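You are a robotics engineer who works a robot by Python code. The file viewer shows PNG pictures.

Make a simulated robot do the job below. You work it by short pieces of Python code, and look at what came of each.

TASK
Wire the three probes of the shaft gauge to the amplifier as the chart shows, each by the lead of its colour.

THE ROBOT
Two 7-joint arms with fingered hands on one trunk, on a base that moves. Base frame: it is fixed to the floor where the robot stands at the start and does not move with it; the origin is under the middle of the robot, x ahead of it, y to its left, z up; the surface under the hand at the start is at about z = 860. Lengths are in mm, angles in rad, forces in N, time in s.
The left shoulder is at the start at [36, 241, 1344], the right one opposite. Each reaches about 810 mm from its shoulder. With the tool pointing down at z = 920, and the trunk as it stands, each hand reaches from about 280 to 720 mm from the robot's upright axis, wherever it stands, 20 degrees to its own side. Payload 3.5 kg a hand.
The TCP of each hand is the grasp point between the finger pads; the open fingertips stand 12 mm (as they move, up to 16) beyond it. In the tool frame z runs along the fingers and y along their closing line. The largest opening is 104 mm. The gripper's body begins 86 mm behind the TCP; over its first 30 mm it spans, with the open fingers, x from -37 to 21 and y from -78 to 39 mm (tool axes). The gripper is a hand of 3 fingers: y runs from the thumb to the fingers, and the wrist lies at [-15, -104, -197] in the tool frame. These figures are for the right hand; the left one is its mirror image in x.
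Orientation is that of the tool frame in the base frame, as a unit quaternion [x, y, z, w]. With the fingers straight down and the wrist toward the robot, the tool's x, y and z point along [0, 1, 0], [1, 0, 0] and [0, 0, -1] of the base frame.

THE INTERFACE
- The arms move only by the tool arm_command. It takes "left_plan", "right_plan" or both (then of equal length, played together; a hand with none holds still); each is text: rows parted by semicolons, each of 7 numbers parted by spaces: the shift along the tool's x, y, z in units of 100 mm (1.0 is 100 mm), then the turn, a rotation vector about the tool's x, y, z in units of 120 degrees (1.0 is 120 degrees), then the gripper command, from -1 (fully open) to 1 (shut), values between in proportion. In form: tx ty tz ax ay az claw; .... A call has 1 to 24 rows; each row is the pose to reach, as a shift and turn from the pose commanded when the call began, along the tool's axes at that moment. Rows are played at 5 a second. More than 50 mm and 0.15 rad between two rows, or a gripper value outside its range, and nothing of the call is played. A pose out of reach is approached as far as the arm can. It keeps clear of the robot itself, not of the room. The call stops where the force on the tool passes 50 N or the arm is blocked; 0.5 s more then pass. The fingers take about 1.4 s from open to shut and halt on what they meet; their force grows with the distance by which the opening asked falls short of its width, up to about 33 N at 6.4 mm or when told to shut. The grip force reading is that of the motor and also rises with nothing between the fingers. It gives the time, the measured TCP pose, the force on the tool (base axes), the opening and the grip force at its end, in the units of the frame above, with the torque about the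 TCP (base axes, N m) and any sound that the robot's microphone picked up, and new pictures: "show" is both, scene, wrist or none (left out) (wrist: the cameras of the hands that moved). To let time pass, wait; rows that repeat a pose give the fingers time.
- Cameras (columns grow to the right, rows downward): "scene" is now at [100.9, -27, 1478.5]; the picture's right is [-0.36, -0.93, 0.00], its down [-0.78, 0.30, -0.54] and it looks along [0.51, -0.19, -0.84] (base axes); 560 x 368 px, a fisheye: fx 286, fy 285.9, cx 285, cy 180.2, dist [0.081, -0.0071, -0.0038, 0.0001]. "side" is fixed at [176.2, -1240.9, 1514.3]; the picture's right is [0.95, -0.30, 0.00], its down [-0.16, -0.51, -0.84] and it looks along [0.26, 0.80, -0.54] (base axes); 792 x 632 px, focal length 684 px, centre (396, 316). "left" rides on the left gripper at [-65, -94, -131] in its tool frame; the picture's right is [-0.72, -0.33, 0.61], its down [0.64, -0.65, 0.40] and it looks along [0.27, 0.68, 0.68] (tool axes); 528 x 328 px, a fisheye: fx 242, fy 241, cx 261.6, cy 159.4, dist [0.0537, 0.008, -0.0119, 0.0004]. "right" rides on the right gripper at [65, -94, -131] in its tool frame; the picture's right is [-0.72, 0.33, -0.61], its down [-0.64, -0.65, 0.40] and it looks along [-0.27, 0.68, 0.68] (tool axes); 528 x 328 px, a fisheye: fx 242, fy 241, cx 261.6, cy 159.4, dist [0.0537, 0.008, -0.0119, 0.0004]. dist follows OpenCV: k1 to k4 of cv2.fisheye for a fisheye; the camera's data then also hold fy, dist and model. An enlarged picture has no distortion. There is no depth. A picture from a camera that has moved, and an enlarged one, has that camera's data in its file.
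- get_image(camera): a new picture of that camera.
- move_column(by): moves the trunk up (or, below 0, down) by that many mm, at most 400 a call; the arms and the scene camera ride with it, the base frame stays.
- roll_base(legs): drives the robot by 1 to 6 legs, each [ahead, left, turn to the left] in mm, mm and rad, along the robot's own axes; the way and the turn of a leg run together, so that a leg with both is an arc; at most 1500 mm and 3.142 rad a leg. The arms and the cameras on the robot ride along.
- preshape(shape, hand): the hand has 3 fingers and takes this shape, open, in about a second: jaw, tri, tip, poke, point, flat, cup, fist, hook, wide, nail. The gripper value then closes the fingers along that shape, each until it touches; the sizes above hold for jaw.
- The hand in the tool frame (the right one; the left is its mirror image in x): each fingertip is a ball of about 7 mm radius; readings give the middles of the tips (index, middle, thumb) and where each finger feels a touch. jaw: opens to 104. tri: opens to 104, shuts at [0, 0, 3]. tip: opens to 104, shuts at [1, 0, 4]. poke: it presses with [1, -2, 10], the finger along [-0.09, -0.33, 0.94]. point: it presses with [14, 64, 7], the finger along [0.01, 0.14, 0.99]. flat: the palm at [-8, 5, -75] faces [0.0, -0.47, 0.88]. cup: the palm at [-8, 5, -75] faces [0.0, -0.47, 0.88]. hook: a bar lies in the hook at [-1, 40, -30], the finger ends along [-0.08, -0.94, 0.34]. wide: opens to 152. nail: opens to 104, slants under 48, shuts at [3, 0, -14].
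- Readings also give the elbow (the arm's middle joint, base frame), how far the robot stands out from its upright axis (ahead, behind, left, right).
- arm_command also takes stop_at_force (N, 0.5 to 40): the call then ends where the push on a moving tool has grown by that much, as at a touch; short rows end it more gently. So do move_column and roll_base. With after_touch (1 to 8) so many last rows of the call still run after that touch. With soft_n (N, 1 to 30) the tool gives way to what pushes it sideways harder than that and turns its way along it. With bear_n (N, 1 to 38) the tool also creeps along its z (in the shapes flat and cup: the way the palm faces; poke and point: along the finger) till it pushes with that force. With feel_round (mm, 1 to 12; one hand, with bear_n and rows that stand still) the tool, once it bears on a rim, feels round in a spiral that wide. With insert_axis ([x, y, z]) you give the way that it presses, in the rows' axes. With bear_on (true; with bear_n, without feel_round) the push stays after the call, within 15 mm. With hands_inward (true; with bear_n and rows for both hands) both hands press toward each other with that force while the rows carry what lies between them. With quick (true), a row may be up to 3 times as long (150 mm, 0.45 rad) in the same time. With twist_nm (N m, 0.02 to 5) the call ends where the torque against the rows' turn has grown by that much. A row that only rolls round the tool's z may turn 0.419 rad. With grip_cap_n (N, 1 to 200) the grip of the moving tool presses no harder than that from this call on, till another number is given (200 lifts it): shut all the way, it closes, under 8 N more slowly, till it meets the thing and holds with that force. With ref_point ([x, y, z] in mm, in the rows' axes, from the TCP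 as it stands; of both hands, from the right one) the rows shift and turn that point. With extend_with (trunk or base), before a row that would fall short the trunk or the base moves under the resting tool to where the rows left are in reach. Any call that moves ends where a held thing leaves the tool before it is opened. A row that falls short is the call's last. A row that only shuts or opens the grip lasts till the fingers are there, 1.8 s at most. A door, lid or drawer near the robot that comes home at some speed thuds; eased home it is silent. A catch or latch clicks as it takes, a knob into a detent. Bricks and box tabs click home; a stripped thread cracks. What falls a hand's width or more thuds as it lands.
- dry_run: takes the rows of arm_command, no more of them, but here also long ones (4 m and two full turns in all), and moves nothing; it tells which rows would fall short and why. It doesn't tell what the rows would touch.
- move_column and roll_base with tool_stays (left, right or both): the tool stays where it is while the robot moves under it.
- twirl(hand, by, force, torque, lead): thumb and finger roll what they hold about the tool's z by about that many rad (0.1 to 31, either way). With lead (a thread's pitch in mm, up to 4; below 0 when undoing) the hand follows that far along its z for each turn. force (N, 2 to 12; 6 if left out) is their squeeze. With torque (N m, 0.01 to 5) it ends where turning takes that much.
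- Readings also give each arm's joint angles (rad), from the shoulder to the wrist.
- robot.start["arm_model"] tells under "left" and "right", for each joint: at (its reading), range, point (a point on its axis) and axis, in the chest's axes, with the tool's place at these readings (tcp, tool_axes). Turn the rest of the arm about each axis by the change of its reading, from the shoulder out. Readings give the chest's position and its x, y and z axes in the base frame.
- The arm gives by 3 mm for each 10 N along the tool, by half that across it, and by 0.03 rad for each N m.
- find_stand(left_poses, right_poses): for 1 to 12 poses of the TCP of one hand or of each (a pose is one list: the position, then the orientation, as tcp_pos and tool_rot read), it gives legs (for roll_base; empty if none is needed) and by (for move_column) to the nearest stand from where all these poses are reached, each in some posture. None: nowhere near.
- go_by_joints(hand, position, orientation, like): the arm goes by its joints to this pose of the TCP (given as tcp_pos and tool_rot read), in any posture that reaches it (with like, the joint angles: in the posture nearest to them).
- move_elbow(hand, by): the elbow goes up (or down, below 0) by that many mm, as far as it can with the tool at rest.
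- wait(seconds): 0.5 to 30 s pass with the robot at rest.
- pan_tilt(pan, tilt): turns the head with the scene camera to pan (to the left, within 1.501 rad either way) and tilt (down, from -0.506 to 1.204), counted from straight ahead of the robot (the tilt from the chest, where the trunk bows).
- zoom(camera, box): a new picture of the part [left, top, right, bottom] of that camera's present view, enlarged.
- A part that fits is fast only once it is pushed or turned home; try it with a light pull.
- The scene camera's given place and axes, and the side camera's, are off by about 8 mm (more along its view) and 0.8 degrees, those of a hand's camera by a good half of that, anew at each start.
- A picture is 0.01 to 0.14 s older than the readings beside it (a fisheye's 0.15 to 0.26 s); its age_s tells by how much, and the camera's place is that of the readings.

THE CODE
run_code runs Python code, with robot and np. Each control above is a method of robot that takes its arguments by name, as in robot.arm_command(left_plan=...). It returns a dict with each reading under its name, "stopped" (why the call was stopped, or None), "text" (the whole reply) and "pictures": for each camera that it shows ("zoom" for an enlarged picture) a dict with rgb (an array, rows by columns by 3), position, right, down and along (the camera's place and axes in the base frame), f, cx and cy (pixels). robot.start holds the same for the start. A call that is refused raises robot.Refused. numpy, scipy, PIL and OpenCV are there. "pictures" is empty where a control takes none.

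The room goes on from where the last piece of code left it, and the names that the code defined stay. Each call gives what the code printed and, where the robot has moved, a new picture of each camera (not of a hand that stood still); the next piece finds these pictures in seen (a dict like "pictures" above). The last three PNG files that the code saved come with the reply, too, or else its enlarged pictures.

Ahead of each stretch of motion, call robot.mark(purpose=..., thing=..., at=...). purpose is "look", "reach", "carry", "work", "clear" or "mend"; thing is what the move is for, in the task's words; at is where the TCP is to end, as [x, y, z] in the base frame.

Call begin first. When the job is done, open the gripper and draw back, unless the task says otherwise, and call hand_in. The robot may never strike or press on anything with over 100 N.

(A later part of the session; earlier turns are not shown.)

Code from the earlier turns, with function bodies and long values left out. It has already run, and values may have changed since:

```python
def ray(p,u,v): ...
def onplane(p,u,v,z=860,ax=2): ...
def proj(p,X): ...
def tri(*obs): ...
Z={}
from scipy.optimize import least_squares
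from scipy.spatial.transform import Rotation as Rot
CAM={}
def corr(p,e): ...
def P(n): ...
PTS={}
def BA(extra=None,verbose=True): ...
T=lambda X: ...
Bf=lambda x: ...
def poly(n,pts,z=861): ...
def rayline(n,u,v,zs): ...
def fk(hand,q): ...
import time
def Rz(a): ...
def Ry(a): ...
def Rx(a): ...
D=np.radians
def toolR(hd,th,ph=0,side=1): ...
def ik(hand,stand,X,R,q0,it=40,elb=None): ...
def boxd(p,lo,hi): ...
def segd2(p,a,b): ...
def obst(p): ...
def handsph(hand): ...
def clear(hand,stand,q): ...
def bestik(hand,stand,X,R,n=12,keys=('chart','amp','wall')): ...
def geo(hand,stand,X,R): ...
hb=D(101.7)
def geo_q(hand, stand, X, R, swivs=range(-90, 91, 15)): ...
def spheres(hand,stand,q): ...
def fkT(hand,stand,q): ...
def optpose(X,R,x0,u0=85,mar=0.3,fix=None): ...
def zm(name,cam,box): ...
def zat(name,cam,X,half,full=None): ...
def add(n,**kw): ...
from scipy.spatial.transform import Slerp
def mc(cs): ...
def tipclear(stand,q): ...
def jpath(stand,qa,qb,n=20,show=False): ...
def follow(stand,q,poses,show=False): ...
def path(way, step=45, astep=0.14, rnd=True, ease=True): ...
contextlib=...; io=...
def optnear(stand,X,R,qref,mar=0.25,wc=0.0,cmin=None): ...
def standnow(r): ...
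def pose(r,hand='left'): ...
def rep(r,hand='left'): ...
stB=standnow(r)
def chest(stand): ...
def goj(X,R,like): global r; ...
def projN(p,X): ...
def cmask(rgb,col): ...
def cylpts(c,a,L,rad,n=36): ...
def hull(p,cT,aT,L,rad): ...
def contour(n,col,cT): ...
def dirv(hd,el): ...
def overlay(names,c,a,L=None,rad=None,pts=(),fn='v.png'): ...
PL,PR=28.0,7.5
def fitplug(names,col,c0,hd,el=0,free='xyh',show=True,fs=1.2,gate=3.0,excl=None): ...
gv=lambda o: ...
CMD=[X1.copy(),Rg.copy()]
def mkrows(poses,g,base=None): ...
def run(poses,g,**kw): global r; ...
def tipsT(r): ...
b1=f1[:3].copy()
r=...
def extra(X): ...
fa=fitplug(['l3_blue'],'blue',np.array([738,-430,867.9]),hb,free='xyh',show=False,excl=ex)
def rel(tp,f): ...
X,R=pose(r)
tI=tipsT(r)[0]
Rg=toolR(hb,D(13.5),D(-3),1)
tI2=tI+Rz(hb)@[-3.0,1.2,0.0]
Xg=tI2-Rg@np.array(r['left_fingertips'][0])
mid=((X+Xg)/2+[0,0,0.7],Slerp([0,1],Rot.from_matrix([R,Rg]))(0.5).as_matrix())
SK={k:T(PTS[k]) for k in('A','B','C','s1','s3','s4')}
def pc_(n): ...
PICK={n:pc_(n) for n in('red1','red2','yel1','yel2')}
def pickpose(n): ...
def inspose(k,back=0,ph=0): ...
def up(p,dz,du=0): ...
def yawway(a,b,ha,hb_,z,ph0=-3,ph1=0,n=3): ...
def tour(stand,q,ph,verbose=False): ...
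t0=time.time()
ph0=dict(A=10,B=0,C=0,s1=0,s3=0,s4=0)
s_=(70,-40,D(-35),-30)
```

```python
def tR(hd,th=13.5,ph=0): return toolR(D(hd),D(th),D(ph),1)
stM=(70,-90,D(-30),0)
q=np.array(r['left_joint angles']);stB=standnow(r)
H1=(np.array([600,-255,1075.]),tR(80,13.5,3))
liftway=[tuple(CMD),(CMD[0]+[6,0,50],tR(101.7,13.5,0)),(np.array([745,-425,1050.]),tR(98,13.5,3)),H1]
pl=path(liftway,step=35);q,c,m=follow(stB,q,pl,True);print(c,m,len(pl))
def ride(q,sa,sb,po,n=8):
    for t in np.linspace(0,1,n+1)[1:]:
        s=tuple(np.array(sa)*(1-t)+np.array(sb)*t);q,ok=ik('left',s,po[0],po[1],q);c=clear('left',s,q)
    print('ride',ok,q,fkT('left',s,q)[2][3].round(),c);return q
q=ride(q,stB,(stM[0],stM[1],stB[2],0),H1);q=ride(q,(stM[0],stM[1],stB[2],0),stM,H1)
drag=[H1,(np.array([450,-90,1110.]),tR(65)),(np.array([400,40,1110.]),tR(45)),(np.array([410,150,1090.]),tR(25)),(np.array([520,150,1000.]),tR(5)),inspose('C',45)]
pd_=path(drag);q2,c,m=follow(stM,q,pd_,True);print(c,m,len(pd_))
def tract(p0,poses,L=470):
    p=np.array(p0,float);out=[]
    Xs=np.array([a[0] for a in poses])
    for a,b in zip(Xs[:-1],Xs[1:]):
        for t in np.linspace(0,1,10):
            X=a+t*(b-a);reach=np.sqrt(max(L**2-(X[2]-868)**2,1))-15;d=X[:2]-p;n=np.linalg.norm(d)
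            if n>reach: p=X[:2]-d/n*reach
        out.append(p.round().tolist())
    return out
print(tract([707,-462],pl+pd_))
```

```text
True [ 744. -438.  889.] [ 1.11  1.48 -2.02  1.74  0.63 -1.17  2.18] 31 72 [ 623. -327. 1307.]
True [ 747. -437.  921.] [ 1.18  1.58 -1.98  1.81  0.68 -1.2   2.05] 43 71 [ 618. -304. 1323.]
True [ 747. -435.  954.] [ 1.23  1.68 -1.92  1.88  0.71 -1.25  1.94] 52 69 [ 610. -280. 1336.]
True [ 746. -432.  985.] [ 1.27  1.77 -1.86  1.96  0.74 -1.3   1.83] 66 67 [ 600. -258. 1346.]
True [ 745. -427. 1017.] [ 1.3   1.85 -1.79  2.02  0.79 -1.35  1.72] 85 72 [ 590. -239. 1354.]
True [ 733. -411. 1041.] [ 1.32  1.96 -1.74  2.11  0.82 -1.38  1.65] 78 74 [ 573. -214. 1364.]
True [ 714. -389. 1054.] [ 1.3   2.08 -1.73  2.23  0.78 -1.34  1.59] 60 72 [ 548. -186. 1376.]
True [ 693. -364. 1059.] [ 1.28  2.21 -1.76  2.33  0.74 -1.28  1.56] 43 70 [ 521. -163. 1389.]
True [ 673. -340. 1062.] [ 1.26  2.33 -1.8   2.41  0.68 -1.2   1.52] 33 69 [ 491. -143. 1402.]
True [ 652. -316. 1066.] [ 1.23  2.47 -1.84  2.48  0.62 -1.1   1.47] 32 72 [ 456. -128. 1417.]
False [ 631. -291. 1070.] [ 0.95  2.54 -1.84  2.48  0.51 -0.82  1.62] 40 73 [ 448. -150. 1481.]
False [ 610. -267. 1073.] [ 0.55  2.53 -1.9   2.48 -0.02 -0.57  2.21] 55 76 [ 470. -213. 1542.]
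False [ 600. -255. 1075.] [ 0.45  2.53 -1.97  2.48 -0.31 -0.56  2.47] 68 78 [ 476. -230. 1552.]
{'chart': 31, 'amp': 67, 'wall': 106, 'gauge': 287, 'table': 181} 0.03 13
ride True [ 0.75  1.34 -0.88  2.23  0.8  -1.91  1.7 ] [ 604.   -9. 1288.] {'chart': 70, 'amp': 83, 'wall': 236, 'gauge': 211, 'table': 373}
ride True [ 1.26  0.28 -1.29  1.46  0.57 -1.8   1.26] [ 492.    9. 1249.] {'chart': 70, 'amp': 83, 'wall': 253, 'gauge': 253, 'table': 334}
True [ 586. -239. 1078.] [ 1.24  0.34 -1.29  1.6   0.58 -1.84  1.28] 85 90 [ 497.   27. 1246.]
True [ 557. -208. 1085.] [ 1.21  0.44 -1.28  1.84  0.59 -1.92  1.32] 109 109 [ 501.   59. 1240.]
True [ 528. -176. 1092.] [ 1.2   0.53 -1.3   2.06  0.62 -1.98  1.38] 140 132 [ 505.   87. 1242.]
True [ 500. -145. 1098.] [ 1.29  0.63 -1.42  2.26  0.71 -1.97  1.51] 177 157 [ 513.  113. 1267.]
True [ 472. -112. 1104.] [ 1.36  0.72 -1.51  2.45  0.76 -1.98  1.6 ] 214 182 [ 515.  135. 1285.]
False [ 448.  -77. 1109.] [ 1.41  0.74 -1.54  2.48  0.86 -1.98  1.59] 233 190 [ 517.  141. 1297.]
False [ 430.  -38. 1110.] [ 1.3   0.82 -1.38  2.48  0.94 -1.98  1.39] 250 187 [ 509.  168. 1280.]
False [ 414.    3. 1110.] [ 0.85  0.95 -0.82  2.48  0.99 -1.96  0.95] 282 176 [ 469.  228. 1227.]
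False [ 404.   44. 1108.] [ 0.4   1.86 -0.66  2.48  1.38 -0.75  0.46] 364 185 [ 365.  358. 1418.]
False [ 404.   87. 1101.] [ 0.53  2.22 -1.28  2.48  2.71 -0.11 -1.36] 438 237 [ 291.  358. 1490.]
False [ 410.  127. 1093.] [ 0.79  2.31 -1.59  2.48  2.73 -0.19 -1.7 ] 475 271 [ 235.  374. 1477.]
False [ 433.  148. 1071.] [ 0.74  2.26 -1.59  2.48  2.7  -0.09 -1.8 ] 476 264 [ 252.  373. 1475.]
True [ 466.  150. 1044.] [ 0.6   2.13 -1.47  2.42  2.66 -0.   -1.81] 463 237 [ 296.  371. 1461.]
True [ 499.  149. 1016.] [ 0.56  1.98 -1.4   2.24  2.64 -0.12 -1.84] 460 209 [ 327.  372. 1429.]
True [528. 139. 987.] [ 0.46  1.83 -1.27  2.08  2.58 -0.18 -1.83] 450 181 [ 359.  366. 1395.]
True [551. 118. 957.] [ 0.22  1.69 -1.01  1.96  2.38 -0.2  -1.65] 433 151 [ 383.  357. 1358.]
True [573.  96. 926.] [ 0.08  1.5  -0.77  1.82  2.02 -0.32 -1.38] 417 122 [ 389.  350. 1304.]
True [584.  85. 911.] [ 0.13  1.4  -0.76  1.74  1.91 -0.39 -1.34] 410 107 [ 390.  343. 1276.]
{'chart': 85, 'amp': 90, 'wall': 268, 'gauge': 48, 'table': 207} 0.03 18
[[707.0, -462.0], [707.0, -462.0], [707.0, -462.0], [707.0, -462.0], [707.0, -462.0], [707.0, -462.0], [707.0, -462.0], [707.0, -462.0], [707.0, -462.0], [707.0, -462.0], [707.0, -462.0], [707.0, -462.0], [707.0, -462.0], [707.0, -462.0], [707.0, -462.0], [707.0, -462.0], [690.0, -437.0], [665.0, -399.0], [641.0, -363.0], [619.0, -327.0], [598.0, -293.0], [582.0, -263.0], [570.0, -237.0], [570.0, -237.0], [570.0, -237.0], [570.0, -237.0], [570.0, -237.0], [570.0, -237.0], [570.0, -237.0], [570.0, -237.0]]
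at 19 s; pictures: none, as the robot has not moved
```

```python
t0=time.time()
for s_ in((70,-90,D(-30),0),(70,-140,D(-30),-30),(70,-60,D(-15),0),(70,-120,D(-15),-40),(70,-20,D(-20),0),(70,-80,D(-20),-30)):
    res=tour(s_,np.array([-0.1,0.65,0.3,1.7,1.15,-1.3,-1.2]),dict(A=15,B=5,C=0,s1=0,s3=0,s4=0))
    print(np.round([s_[1],np.degrees(s_[2]),s_[3]]),[(a,b,float(c)) for a,b,c,d in res],round(time.time()-t0))
tour((70,-90,D(-25),-20),np.array([-0.1,0.65,0.3,1.7,1.15,-1.3,-1.2]),dict(A=15,B=5,C=0,s1=0,s3=0,s4=0),True);
```

```text
[-90. -30.   0.] [('blu2', 0, 0.43), ('s1', 0, 0.42), ('red1', 0, 0.3), ('s4', 0, 0.34), ('red2', 0, 0.26), ('A', 0, 0.12), ('yel2', 0, 0.03), ('B', 0, 0.03), ('yel1', 0, 0.03), ('s3', 0, 0.03)] 0
[-140.  -30.  -30.] [('blu2', 0, 0.36), ('s1', 0, 0.35), ('red1', 0, 0.15), ('s4', 0, 0.17), ('red2', 0, 0.09), ('A', 1, 0.03), ('yel2', 0, 0.03), ('B', 0, 0.03), ('yel1', 0, 0.03), ('s3', 4, 0.03)] 1
[-60. -15.   0.] [('blu2', 1, 0.32), ('s1', 0, 0.29), ('red1', 0, 0.31), ('s4', 1, 0.11), ('red2', 6, 0.03), ('A', 7, 0.03), ('yel2', 15, 0.03), ('B', 15, 0.03), ('yel1', 15, 0.03), ('s3', 15, 0.03)] 5
[-120.  -15.  -40.] [('blu2', 0, 0.3), ('s1', 0, 0.31), ('red1', 0, 0.37), ('s4', 0, 0.38), ('red2', 0, 0.27), ('A', 0, 0.17), ('yel2', 0, 0.08), ('B', 2, 0.03), ('yel1', 7, 0.03), ('s3', 15, 0.03)] 6
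[-20. -20.   0.] [('blu2', 1, 0.34), ('s1', 0, 0.3), ('red1', 0, 0.31), ('s4', 1, 0.17), ('red2', 0, 0.4), ('A', 0, 0.32), ('yel2', 0, 0.21), ('B', 0, 0.15), ('yel1', 0, 0.18), ('s3', 0, 0.12)] 6
[-80. -20. -30.] [('blu2', 0, 0.37), ('s1', 0, 0.37), ('red1', 0, 0.38), ('s4', 0, 0.39), ('red2', 0, 0.32), ('A', 0, 0.16), ('yel2', 0, 0.06), ('B', 1, 0.03), ('yel1', 7, 0.03), ('s3', 15, 0.03)] 7
blu2 [ 0.75  0.19 -0.54  0.9   1.21 -1.53 -2.02] [ 414.   61. 1113.] {'chart': 148, 'amp': 9, 'wall': 226, 'gauge': 54, 'table': 163} 0.39
s1 [ 0.4   0.44 -0.23  1.51  0.91 -1.22 -1.06] [ 365.  172. 1076.] {'chart': 142, 'amp': 2, 'wall': 229, 'gauge': 79, 'table': 152} 0.38
red1 [-0.16  0.03 -0.3   2.01 -0.45 -1.2   0.27] [ 172.  128. 1024.] {'chart': 228, 'amp': 50, 'wall': 299, 'gauge': 113, 'table': 111} 0.32
s4 [ 0.69  0.11 -0.45  1.12  0.68 -1.08 -0.92] [ 395.   46. 1100.] {'chart': 105, 'amp': 2, 'wall': 251, 'gauge': 170, 'table': 108} 0.35
red2 [-0.26  0.14 -0.39  2.12 -0.47 -1.23  0.39] [ 159.  169. 1030.] {'chart': 99, 'amp': 53, 'wall': 302, 'gauge': 184, 'table': 111} 0.26
A [-0.11  1.27 -0.11  1.26  1.78 -1.   -1.71] [ 337.  368. 1228.] {'chart': 273, 'amp': 132, 'wall': 251, 'gauge': 3, 'table': 124} 0.11
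yel2 [-0.54  0.26  0.76  1.93 -0.16 -1.75  1.35] [ 117.  260. 1074.] {'chart': 559, 'amp': 314, 'wall': 300, 'gauge': 51, 'table': 163} 0.03
B [-1.12  1.85  0.28  1.51  2.83 -0.43 -2.07] [ 410.  334. 1335.] {'chart': 521, 'amp': 199, 'wall': 258, 'gauge': 9, 'table': 189} 0.03
yel1 [-1.12  2.11 -0.85  1.81  2.83  0.18  1.18] [ 438.  301. 1362.] {'chart': 520, 'amp': 215, 'wall': 300, 'gauge': 52, 'table': 215} 0.03
s3 [-1.12  2.54  0.43  1.95  2.83  0.36 -1.38] [ 493.  157. 1401.] {'chart': 200, 'amp': 48, 'wall': 293, 'gauge': 104, 'table': 237} 0.03
at 19 s; pictures: none, as the robot has not moved
```

```python
def about(po,sa,sb):
    Rr=Rz(sb[2]-sa[2]);return (np.array([sb[0],sb[1],0])+Rr@(po[0]-[sa[0],sa[1],0]),Rr@po[1])
for hd1,H1x,hM in((75,[680,-365,1050.],-15),(60,[680,-365,1050.],-12)):
    q=np.array(r['left_joint angles'])
    H1=(np.array(H1x),tR(hd1,13.5,3))
    liftway=[tuple(CMD),(CMD[0]+[6,0,50],tR(101.7,13.5,0)),(np.array([742,-425,1040.]),tR(95,13.5,3)),H1]
    pl=path(liftway,step=35);q,c,m=follow(stB,q,pl);print(q,c,m,len(pl))
    sT=(stB[0],stB[1],D(hM),0)
    arc=[about(H1,stB,(stB[0],stB[1],h,0)) for h in np.linspace(stB[2],sT[2],10)]
    print('arc',mc([clear('left',(stB[0],stB[1],h,0),q) for h in np.linspace(stB[2],sT[2],20)]),arc[-1][0]);print(tract([707,-462],arc))
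    H2=arc[-1];stM=(68,-70,D(hM),0)
    for k in range(1,5):
        sa=tuple(np.array(sT)+(np.array(stM)-np.array(sT))*(k-1)/4);sb=tuple(np.array(sT)+(np.array(stM)-np.array(sT))*k/4);q=ride(q,sa,sb,H2)
    for ph in(0,):
        way=[H2,(np.array([430,170,1020.]),tR(70)),(np.array([520,140,970.]),tR(15)),inspose('C',45)]
        pd_=path(way);q2,c,m=follow(stM,q,pd_);print(q2,c,m,len(pd_));print(tract([707,-462],arc+pd_)[-1])
```

```text
[ 1.23  2.29 -1.82  2.38  0.59 -1.03  1.4 ] {'chart': 17, 'amp': 59, 'wall': 106, 'gauge': 368, 'table': 180} 0.13 9
arc {'chart': 18, 'amp': 58, 'wall': 173, 'gauge': 163, 'table': 352} [ 365.37   84.28 1050.  ]
[[707.0, -462.0], [707.0, -462.0], [707.0, -462.0], [707.0, -462.0], [707.0, -462.0], [686.0, -412.0], [660.0, -359.0], [633.0, -308.0], [602.0, -261.0]]
ride False [ 0.9   2.04 -1.54  2.48  0.69 -1.21  1.7 ] [ 174.  168. 1418.] {'chart': 349, 'amp': 274, 'wall': 467, 'gauge': 247, 'table': 349}
ride False [ 0.05  1.46 -0.46  2.48  0.83 -1.88  1.86] [ 278.  249. 1300.] {'chart': 316, 'amp': 241, 'wall': 443, 'gauge': 223, 'table': 337}
ride False [ 1.53  0.94 -2.01  2.48  1.13 -1.98  2.51] [ 419.  230. 1317.] {'chart': 300, 'amp': 249, 'wall': 421, 'gauge': 238, 'table': 333}
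ride False [ 1.57  0.59 -1.98  2.48  1.27 -1.98  2.83] [ 457.  225. 1322.] {'chart': 336, 'amp': 279, 'wall': 383, 'gauge': 264, 'table': 348}
False [ 370.   90. 1048.] [ 1.57  0.61 -2.    2.48  1.22 -1.98  2.75] 338 273 [ 456.  231. 1321.]
False [ 378.  101. 1044.] [ 1.55  0.66 -2.02  2.48  1.1  -1.98  2.57] 343 261 [ 451.  246. 1316.]
False [ 386.  112. 1040.] [ 1.5   0.74 -2.    2.48  0.95 -1.98  2.36] 351 251 [ 441.  269. 1305.]
False [ 395.  123. 1036.] [ 1.37  0.85 -1.89  2.48  0.77 -1.98  2.09] 362 242 [ 421.  301. 1283.]
False [ 403.  135. 1032.] [ 1.01  0.99 -1.52  2.48  0.54 -1.97  1.68] 380 235 [ 376.  342. 1239.]
False [ 412.  146. 1028.] [ 0.62  1.08 -1.1   2.48  0.41 -1.83  1.33] 405 232 [ 326.  374. 1214.]
False [ 421.  154. 1024.] [ 0.28  1.18 -0.75  2.48  0.39 -1.58  1.09] 439 234 [ 284.  402. 1219.]
False [ 431.  160. 1019.] [-0.    1.29 -0.5   2.48  0.39 -1.3   0.97] 472 239 [ 258.  425. 1247.]
False [ 442.  162. 1013.] [-0.19  1.4  -0.38  2.48  0.35 -1.08  0.93] 480 242 [ 252.  436. 1280.]
False [ 454.  162. 1007.] [-0.25  1.47 -0.37  2.48  0.3  -0.96  0.9 ] 477 240 [ 255.  439. 1300.]
[ 0.5   0.9  -0.76  1.54  1.46 -0.86 -1.19] {'chart': 338, 'amp': 107, 'wall': 297, 'gauge': 48, 'table': 207} 0.03 18
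[590.0, -239.0]
[ 1.19  2.37 -1.85  2.36  0.55 -0.78  1.18] {'chart': 15, 'amp': 58, 'wall': 106, 'gauge': 368, 'table': 182} 0.15 10
arc {'chart': 18, 'amp': 58, 'wall': 176, 'gauge': 166, 'table': 352} [ 337.4    97.92 1050.  ]
[[707.0, -462.0], [707.0, -462.0], [707.0, -462.0], [707.0, -462.0], [703.0, -452.0], [678.0, -394.0], [650.0, -339.0], [619.0, -287.0], [586.0, -239.0]]
ride False [ 1.85  2.4  -2.1   2.48  0.68 -1.28  0.85] [  24.  138. 1283.] {'chart': 402, 'amp': 305, 'wall': 499, 'gauge': 273, 'table': 349}
ride False [ 0.13  1.76 -0.68  2.48  0.86 -1.38  1.69] [ 244.  261. 1386.] {'chart': 367, 'amp': 269, 'wall': 459, 'gauge': 233, 'table': 342}
ride False [ 1.5   0.88 -2.03  2.48  1.04 -1.98  2.33] [ 406.  234. 1307.] {'chart': 312, 'amp': 257, 'wall': 434, 'gauge': 244, 'table': 322}
ride False [ 1.57  0.46 -2.04  2.48  1.24 -1.98  2.72] [ 449.  209. 1320.] {'chart': 348, 'amp': 289, 'wall': 391, 'gauge': 276, 'table': 337}
False [ 345.  104. 1048.] [ 1.56  0.5  -2.05  2.48  1.16 -1.98  2.62] 350 281 [ 447.  221. 1318.]
False [ 359.  115. 1043.] [ 1.52  0.61 -2.04  2.48  0.99 -1.98  2.38] 358 267 [ 437.  253. 1308.]
False [ 374.  126. 1038.] [ 1.39  0.77 -1.93  2.48  0.79 -1.98  2.07] 371 254 [ 414.  297. 1283.]
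False [ 389.  138. 1033.] [ 1.01  0.95 -1.53  2.48  0.53 -1.96  1.61] 390 245 [ 361.  347. 1233.]
False [ 403.  149. 1029.] [ 0.61  1.06 -1.08  2.48  0.4  -1.78  1.23] 420 241 [ 304.  383. 1210.]
False [ 418.  157. 1023.] [ 0.29  1.16 -0.75  2.48  0.39 -1.52  1.  ] 454 243 [ 261.  411. 1217.]
False [ 432.  162. 1017.] [ 0.07  1.25 -0.56  2.48  0.37 -1.28  0.88] 480 245 [ 237.  428. 1236.]
False [ 444.  163. 1011.] [-0.04  1.32 -0.49  2.48  0.35 -1.12  0.81] 479 245 [ 230.  437. 1255.]
[ 0.61  0.85 -0.86  1.48  1.47 -0.86 -1.21] {'chart': 350, 'amp': 107, 'wall': 297, 'gauge': 48, 'table': 207} 0.03 17
[585.0, -237.0]
at 19 s; pictures: none, as the robot has not moved
```

```python
q=np.array(r['left_joint angles']);hM=-22
H1=(np.array([700,-375,1050.]),tR(85,13.5,3))
liftway=[tuple(CMD),(CMD[0]+[6,0,50],tR(101.7,13.5,0)),(np.array([742,-425,1035.]),tR(97,13.5,3)),H1]
pl=path(liftway,step=35);q,c,m=follow(stB,q,pl);print(q,c,m,len(pl))
sT=(stB[0],stB[1],D(hM),0)
for k in range(1,5):
    sa=tuple(np.array(stB)+(np.array(sT)-np.array(stB))*(k-1)/4);sb=tuple(np.array(stB)+(np.array(sT)-np.array(stB))*k/4);q=ride(q,sa,sb,H1)
H2=(np.array([445,-185,1020.]),tR(0,13.5,0))
way=[H1,(np.array([610,-265,1050.]),tR(45,13.5,3)),H2]
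pm=path(way);q,c,m=follow(sT,q,pm,True);print(q,c,m,len(pm))
stM=(70,-55,D(hM),0);H3=about(H2,sT,stM);print(H3[0],tract([707,-462],[about(H2,sT,tuple(np.array(sT)+(np.array(stM)-np.array(sT))*t)) for t in np.linspace(0,1,9)]))
pd_=path([H3,(np.array([540,110,960.]),tR(0)),inspose('C',45),inspose('C',0)]);q2,c,m=follow(stM,q,pd_);print(q2,c,m,fkT('left',stM,q2)[2][3])
for dz in(0,-25): print([(a,b,float(c)) for a,b,c,d in tour((70,-55,D(hM),dz),q2,dict(A=15,B=5,C=0,s1=0,s3=0,s4=0))])
```

```text
[ 1.26  2.19 -1.78  2.3   0.69 -1.19  1.5 ] {'chart': 31, 'amp': 64, 'wall': 106, 'gauge': 368, 'table': 181} 0.21 8
ride True [ 1.3   1.83 -1.67  2.22  0.73 -1.34  1.47] [ 542. -146. 1356.] {'chart': 34, 'amp': 64, 'wall': 154, 'gauge': 339, 'table': 351}
ride True [ 1.34  1.46 -1.61  2.08  0.75 -1.43  1.41] [ 542. -136. 1326.] {'chart': 34, 'amp': 64, 'wall': 154, 'gauge': 313, 'table': 351}
ride True [ 1.38  1.11 -1.59  1.89  0.76 -1.45  1.32] [ 526. -135. 1307.] {'chart': 34, 'amp': 64, 'wall': 154, 'gauge': 308, 'table': 351}
ride True [ 1.41  0.77 -1.59  1.66  0.77 -1.42  1.21] [ 498. -143. 1297.] {'chart': 34, 'amp': 64, 'wall': 154, 'gauge': 322, 'table': 351}
True [ 691. -364. 1050.] [ 1.41  0.84 -1.6   1.74  0.76 -1.38  1.17] 25 60 [ 492. -124. 1298.]
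True [ 674. -343. 1050.] [ 1.4   0.96 -1.61  1.87  0.75 -1.3   1.08] 16 57 [ 477.  -89. 1303.]
True [ 656. -322. 1050.] [ 1.4   1.09 -1.63  1.98  0.75 -1.2   0.97] 22 56 [ 457.  -57. 1308.]
True [ 639. -301. 1050.] [ 1.39  1.22 -1.65  2.07  0.76 -1.08  0.83] 41 56 [ 434.  -27. 1314.]
True [ 619. -280. 1049.] [ 1.39  1.34 -1.67  2.15  0.78 -0.96  0.68] 56 56 [ 407.   -1. 1320.]
True [ 596. -262. 1047.] [ 1.38  1.46 -1.69  2.21  0.83 -0.84  0.5 ] 61 62 [ 379.   21. 1327.]
True [ 572. -247. 1043.] [ 1.36  1.57 -1.72  2.26  0.89 -0.72  0.3 ] 66 73 [ 349.   38. 1334.]
True [ 544. -233. 1038.] [ 1.33  1.68 -1.74  2.3   1.   -0.6   0.05] 77 93 [ 320.   51. 1342.]
True [ 516. -219. 1033.] [ 1.27  1.78 -1.75  2.32  1.18 -0.5  -0.27] 90 118 [ 293.   60. 1352.]
True [ 487. -206. 1028.] [ 1.2   1.87 -1.75  2.34  1.45 -0.42 -0.69] 109 146 [ 271.   64. 1365.]
True [ 459. -192. 1023.] [ 1.15  1.94 -1.77  2.33  1.77 -0.41 -1.16] 128 176 [ 252.   67. 1376.]
True [ 445. -185. 1020.] [ 1.18  1.97 -1.82  2.33  1.89 -0.44 -1.37] 139 191 [ 240.   68. 1378.]
[ 1.18  1.97 -1.82  2.33  1.89 -0.44 -1.37] {'chart': 16, 'amp': 56, 'wall': 162, 'gauge': 289, 'table': 315} 0.18 12
[ 424.2   202.82 1020.  ] [[707.0, -462.0], [689.0, -438.0], [666.0, -403.0], [644.0, -366.0], [624.0, -327.0], [605.0, -286.0], [587.0, -244.0], [571.0, -201.0]]
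[ 1.07  1.1  -1.62  1.46  2.01 -0.47 -1.34] {'chart': 412, 'amp': 92, 'wall': 252, 'gauge': 3, 'table': 207} 0.22 [ 416.62  339.92 1258.6 ]
[('blu2', 1, 0.16), ('s1', 6, 0.03), ('red1', 6, 0.03), ('s4', 7, 0.03), ('red2', 6, 0.03), ('A', 7, 0.03), ('yel2', 15, 0.03), ('B', 15, 0.03), ('yel1', 15, 0.03), ('s3', 15, 0.03)]
[('blu2', 0, 0.53), ('s1', 0, 0.6), ('red1', 0, 0.42), ('s4', 0, 0.41), ('red2', 0, 0.36), ('A', 0, 0.17), ('yel2', 4, 0.03), ('B', 15, 0.03), ('yel1', 5, 0.03), ('s3', 14, 0.03)]
at 19 s; pictures: none, as the robot has not moved
```

```python
robot.mark(purpose='carry',thing='blue lead, first plug, to probe C',at=Bf(inspose('C')[0]).round().tolist())
H1=(np.array([705,-365,1050.]),tR(85,13.5,3))
liftway=[tuple(CMD),(CMD[0]+[6,0,50],tR(101.7,13.5,0)),(np.array([742,-425,1035.]),tR(97,13.5,3)),H1]
pl=path(liftway,step=30);run(pl,1)
zat('l5_blue','left',pose(r)[0]+[0,0,-5],45);zat('side5_blue','side',pose(r)[0]+[0,0,-5],50)
```

```text
t 21.4 stopped None X [ 705.5 -365.3 1051.3] F [0.1 0.1 0.7] tq [-0.03 -0.01  0.04] open 5.3 grip 32.8
   q [1.25, 2.213, -1.777, 2.283, 0.691, -1.14, 1.468] elbow [ 518. -163. 1393.] tips [[-6.0, 10.7, 4.7], [11.3, 10.1, 2.6], [1.2, -10.9, 2.5]]
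   > left_touch: [[-5.9, 7.7, 4.7], [10.9, 6.4, 7.2], [0.1, -7.0, 3.7]]
   > left joints allow a turn about the tool's z of: [0.698, -1.745]
   err [ 0.51 -0.34  1.3 ] [ 0.01 -0.11 -0.31]
at 22 s; pictures: scene, left, side, 073_zoom.png, 075_zoom.png
```

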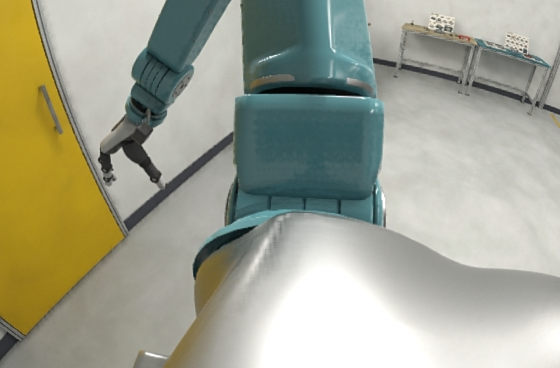

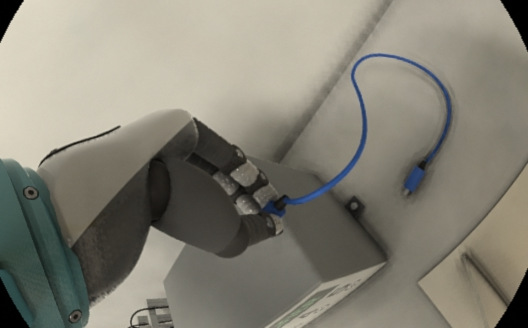

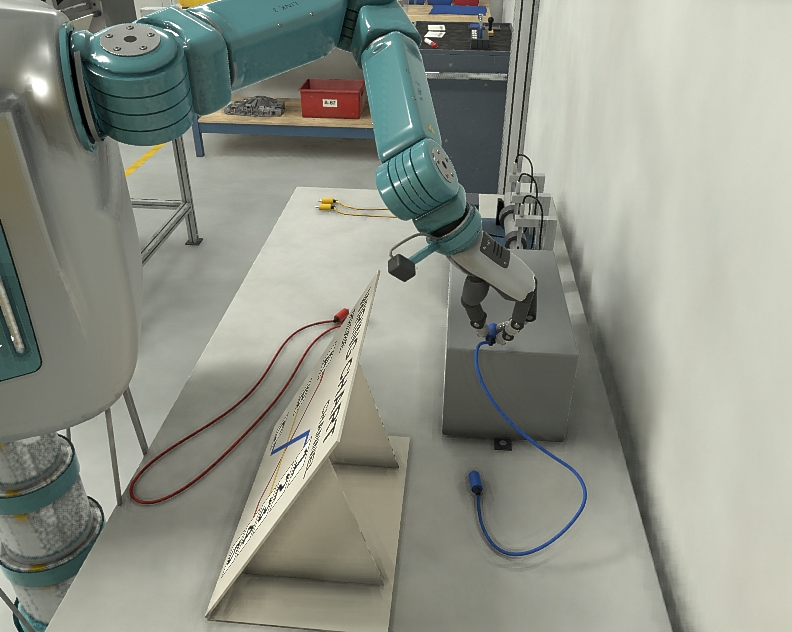

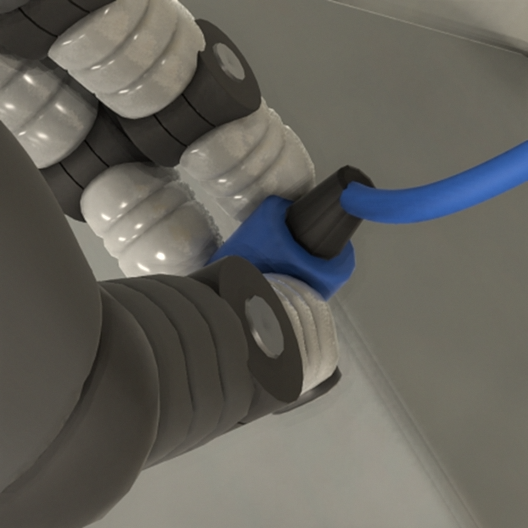

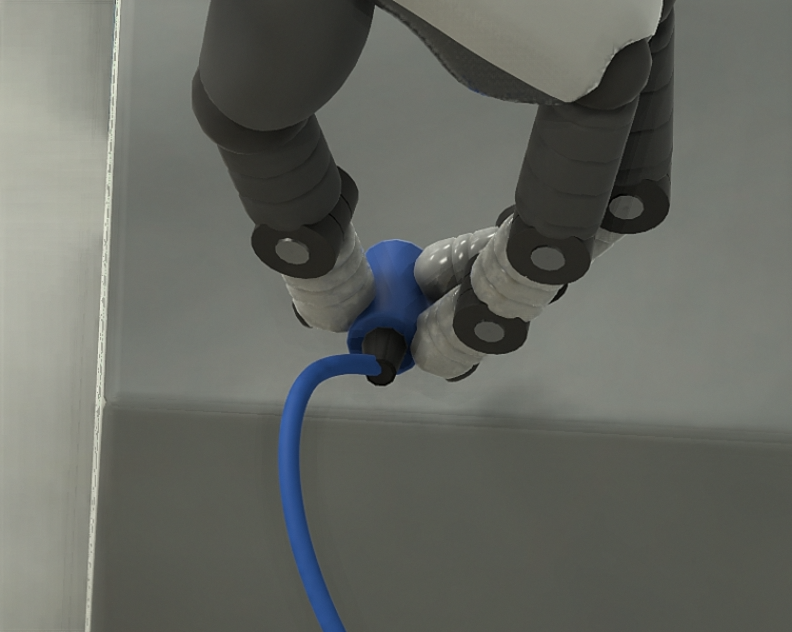

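```python
s0=standnow(r)
r=robot.roll_base(legs=[[0,0,float(D(hM)-s0[2])]],tool_stays='left');rep(r);sT=standnow(r);print(sT,np.degrees(sT[2]));CMD[:]=pose(r)
print(clear('left',sT,np.array(r['left_joint angles'])))
zat('l6_blue','left',pose(r)[0]+[0,0,-5],45);zat('side6_blue','side',pose(r)[0]+[0,0,-5],50)
```

```text
t 29.1 stopped None X [ 703.8 -353.9 1051.3] F [ 0.3  0.5 -0.1] tq [ 0.01 -0.02 -0.02] open 5.0 grip 33.1
   q [1.386, 0.798, -1.548, 1.658, 0.757, -1.419, 1.166] elbow [ 489. -129. 1291.] tips [[-6.2, 10.5, 4.3], [11.2, 8.7, 3.1], [-1.0, -12.5, 1.3]]
   > left_touch: [[-5.8, 6.6, 5.0], [9.4, 5.9, 7.6], [-0.9, -7.8, 4.3]]
(np.float64(88.880466742807), np.float64(-446.76771663984493), np.float64(-0.36405109802031044), -1.3999999999998636) -20.858591443667226
{'chart': 38, 'amp': 60, 'wall': 151, 'gauge': 321, 'table': 352}
at 29 s; pictures: scene, right, left, side, 079_zoom.png, 081_zoom.png
```

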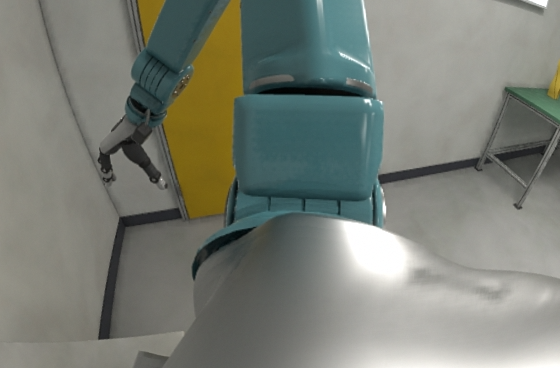

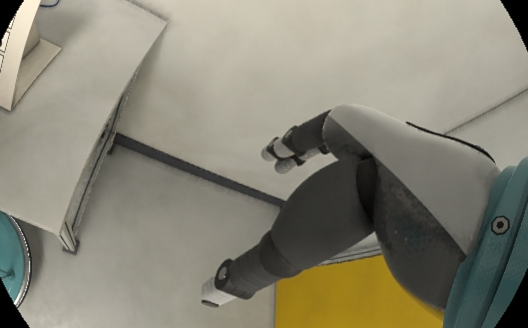

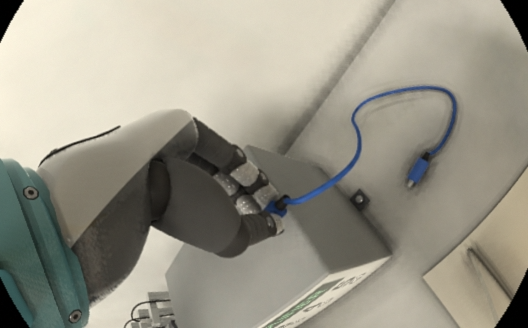

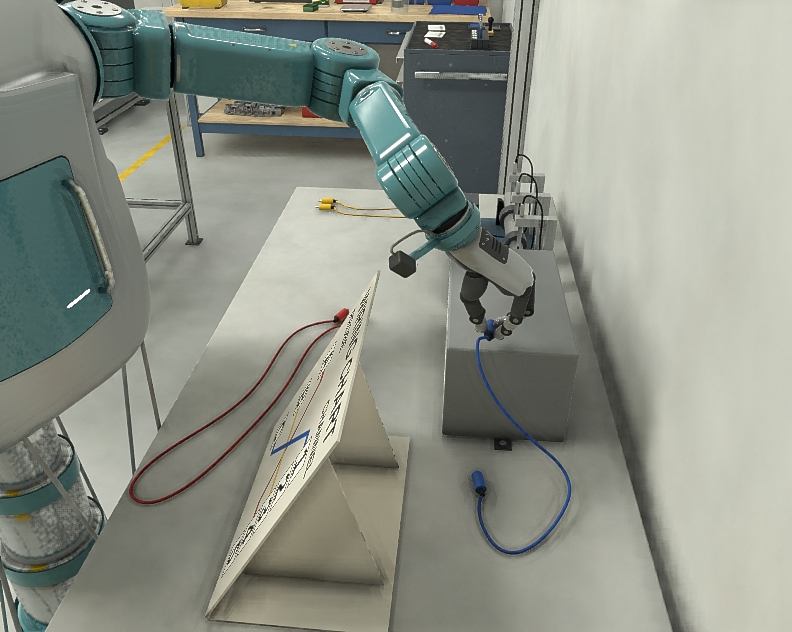

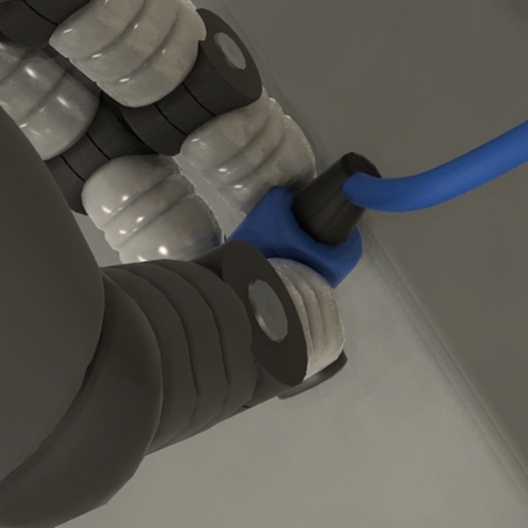

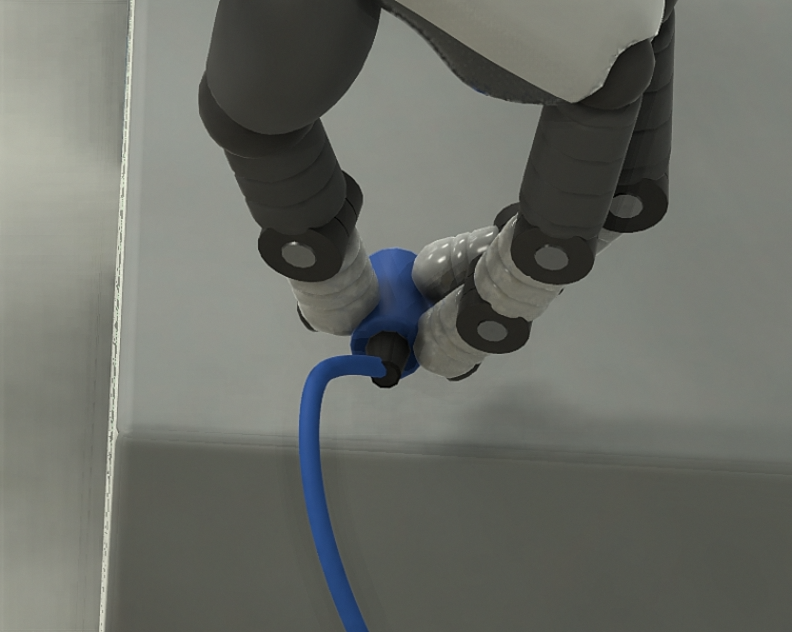

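```python
def fitman(obs,c0,hd,el=0,show=True,prior=None):
    # obs: name -> dict(sil=[...], end=(u,v), tip=(u,v))
    def res(v):
        a=dirv(v[3],v[4]);out=[]
        for n,o in obs.items():
            p=P(n);sc=p['f']/((Bf(v[:3])-p['position'])@p['along']);w=o.get('w',1)
            if 'sil' in o:
                uv,H=hull(p,v[:3],a,PL,PR);c=np.array(o['sil'],float);out+=list(w*(c@H.equations[:,:2].T+H.equations[:,2]).max(1)/sc)
            if 'end' in o: out+=list(w*(proj(p,Bf(v[:3]-a*(PL/2+9.8)))-o['end'])/sc)
            if 'tip' in o: out+=list(w*(proj(p,Bf(v[:3]+a*(PL/2+8.3)))-o['tip'])/sc)
        if prior: out+=list(prior(v[:3],a))
        return np.array(out)
    s=least_squares(res,np.r_[c0,hd,el],loss='soft_l1',f_scale=0.4,x_scale=[1,1,1,.05,.05]);v=s.x
    print('fit',v[:3].round(2),'hd,el',np.degrees(v[3:]).round(1),'rms',np.sqrt((s.fun**2).mean()).round(2))
    if show: overlay(list(obs),v[:3],dirv(v[3],v[4]))
    return v[:3],dirv(v[3],v[4])
def inhand(po,c,a):
    ct,at=po[1].T@(c-po[0]),po[1].T@a;print('  in hand',ct.round(2),'pitch',np.degrees(np.arctan2(at[2],at[0])).round(1),'yaw',np.degrees(np.arcsin(at[1])).round(1));return ct,at
po5=(np.array([705.5,-365.3,1051.3]),H1[1]);po6=pose(r)
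inhand(po5,*fitman({'side5_blue':dict(sil=[(380,242),(395,239),(412,243),(367,252),(421,250),(347,340),(349,352),(404,372),(411,364)],end=(381,374)),'l5_blue':dict(sil=[(273,197),(245,222),(216,252),(353,250),(353,272),(340,287),(328,298)],end=(355,190))},po5[0]+[0,5,-6],D(85),show=False))
ih=inhand(po6,*fitman({'side6_blue':dict(sil=[(380,250),(393,248),(408,251),(370,258),(416,257),(352,340),(353,358),(405,378),(413,370)],end=(388,376)),'l6_blue':dict(sil=[(275,186),(250,212),(230,237),(360,237),(361,257),(348,275),(337,287)],end=(358,178))},po6[0]+[0,5,-6],D(85)))
```

```text
fit [ 705.02 -356.53 1043.06] hd,el [83.2 -1.1] rms 0.28
  in hand [ 6.51 -0.81 10.1 ] pitch 14.5 yaw 1.8
fit [ 702.89 -346.85 1042.25] hd,el [85.9 -2.7] rms 0.31
  in hand [ 4.58 -1.03 10.5 ] pitch 16.5 yaw 0.0
at 29 s; pictures: v.png
```

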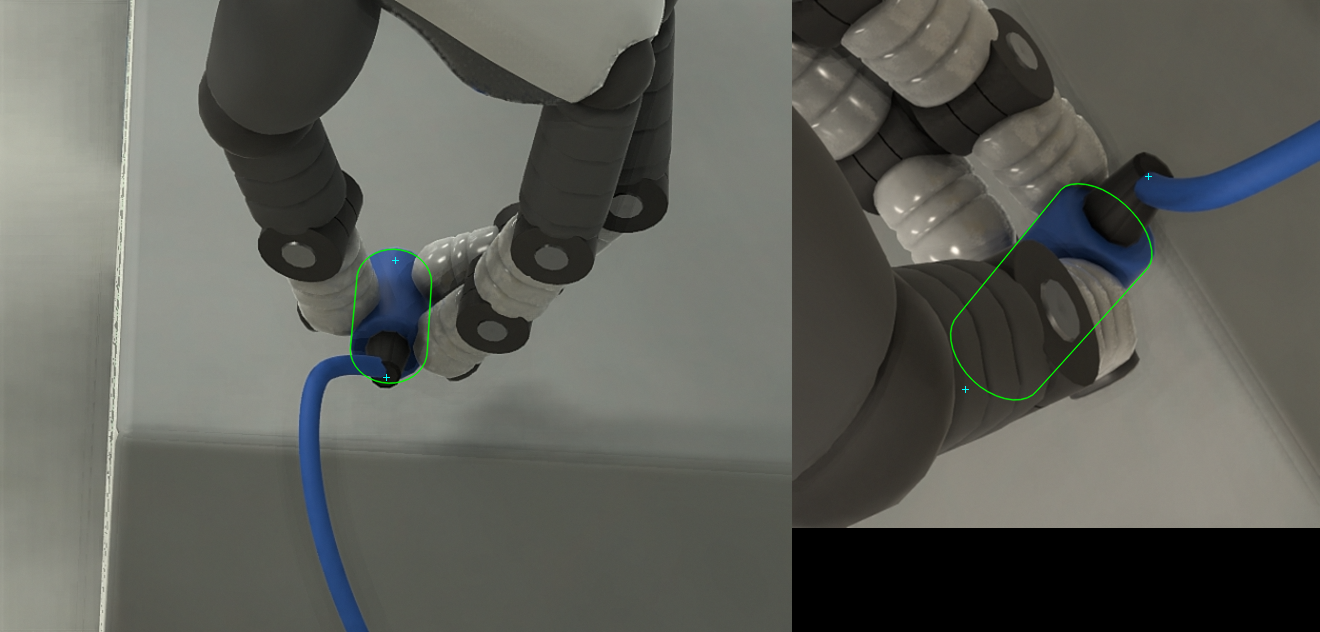

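```python
H2=(np.array([420,-185,1010.]),tR(0,13.5,0))
way=[tuple(CMD),(np.array([635,-255,1050.]),tR(48,13.5,3)),H2]
pm=path(way,step=40);q,c,m=follow(sT,np.array(r['left_joint angles']),pm);print(q,c,m,len(pm))
print(robot.dry_run(left_plan=mkrows(pm,1))['text'])
if c['chart']>25 and m>0.05:
    run(pm,1,grip_cap_n=15)
    zat('l7_blue','left',pose(r)[0]+[0,0,-5],45);zat('side7_blue','side',pose(r)[0]+[0,0,-5],50)
```

```text
[ 1.1   1.98 -1.83  2.36  1.89 -0.37 -1.42] {'chart': 18, 'amp': 54, 'wall': 157, 'gauge': 286, 'table': 305} 0.15 12
every row is in reach
left fingertips at the last pose, as now bent (base frame): [[307.0, -341.0, 1005.0], [322.0, -346.0, 1009.0], [320.0, -322.0, 1008.0]]
at 29 s; pictures: scene, side
```

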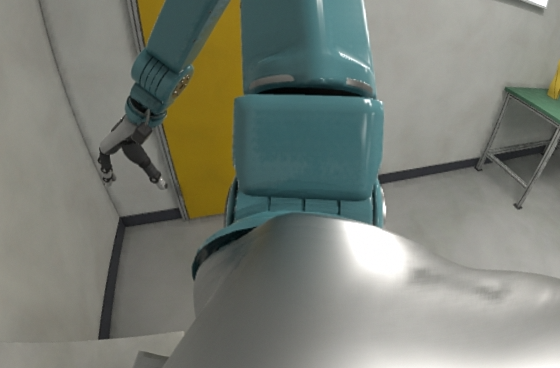

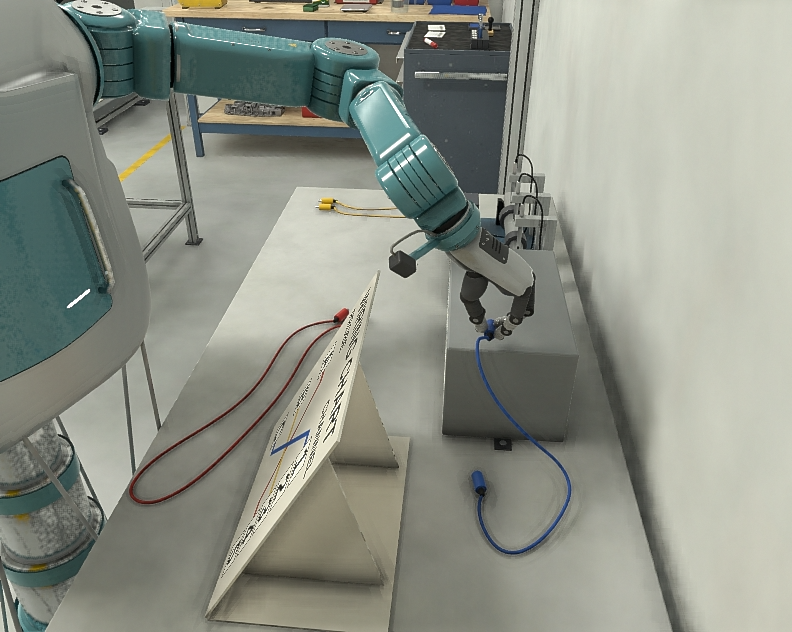

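```python
way=[tuple(CMD),(np.array([665,-290,1085.]),tR(60,13.5,3)),(np.array([560,-215,1065.]),tR(30,13.5,3)),H2]
pm=path(way,step=40);q,c,m=follow(sT,np.array(r['left_joint angles']),pm);print(q,c,m,len(pm))
if c['chart']>25 and m>0.05:
    run(pm,1,grip_cap_n=15)
    zat('l7_blue','left',pose(r)[0]+[0,0,-5],45);zat('side7_blue','side',pose(r)[0]+[0,0,-5],50)
```

```text
[ 1.18  1.99 -1.89  2.36  1.85 -0.41 -1.39] {'chart': 34, 'amp': 63, 'wall': 155, 'gauge': 286, 'table': 305} 0.15 12
t 30.4 stopped stopped in row 5 (left hand): the held thing left the tool; the commanded pose is now the measured one X [ 674.7 -307.  1075.2] F [-0.1 -0.5  0.7] tq [0.01 0.01 0.  ] open 0.2 grip 11.1
   q [1.388, 1.103, -1.515, 1.932, 0.827, -1.215, 0.833] elbow [ 446.  -47. 1307.] tips [[-5.5, 5.8, 4.7], [10.8, 3.2, 3.9], [0.2, -7.0, 2.5]]
   > left joints allow a turn about the tool's z of: [3.142, -2.443]
   > heard: thud
   > stopped in row 5 (left hand): the held thing left the tool; the commanded pose is now the measured one
   err [ 254.7  -122.02   65.2 ] [ 2.77  1.59 65.93]
at 31 s; pictures: scene, left, side, 087_zoom.png, 089_zoom.png
```

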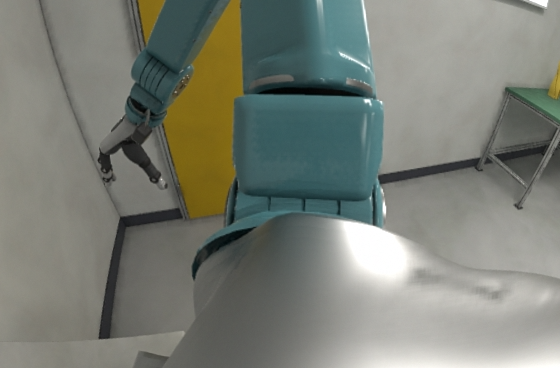

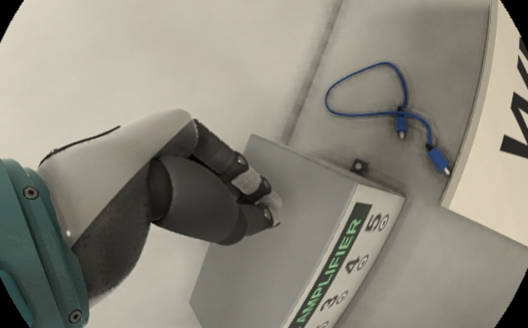

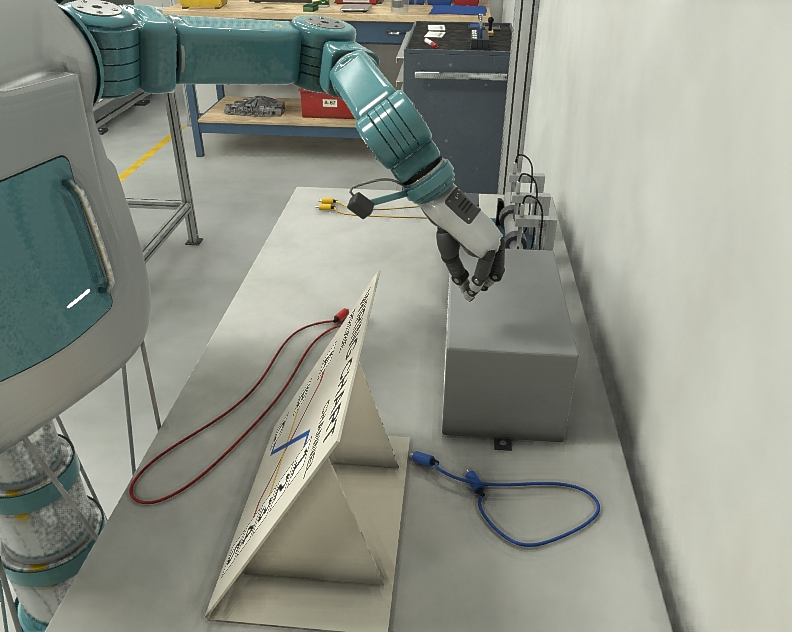

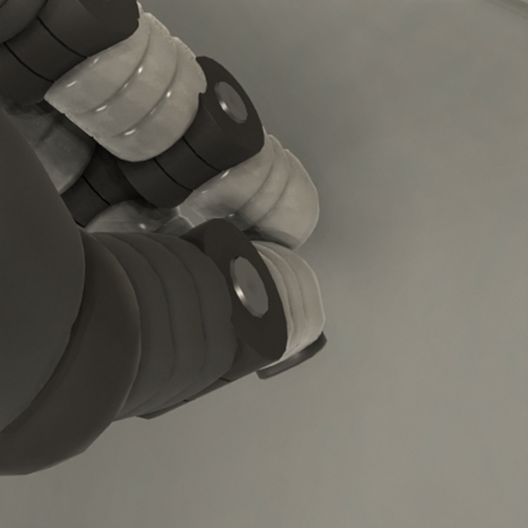

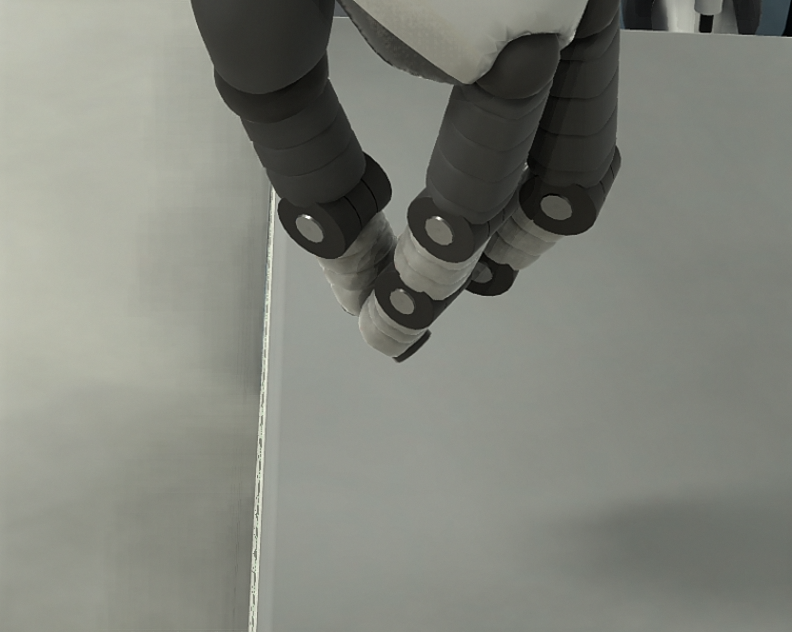

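```python
Z['l8']=robot.get_image(camera='left')['pictures']['left'];CAM['l8']='left'
zm('l8_blue','left',[375,85,485,195]);zm('side8_blue','side',[385,420,505,520]);zm('l8_amp','left',[290,180,440,328])
```

```text
at 31 s; pictures: 092_zoom.png, 093_zoom.png, 094_zoom.png
```

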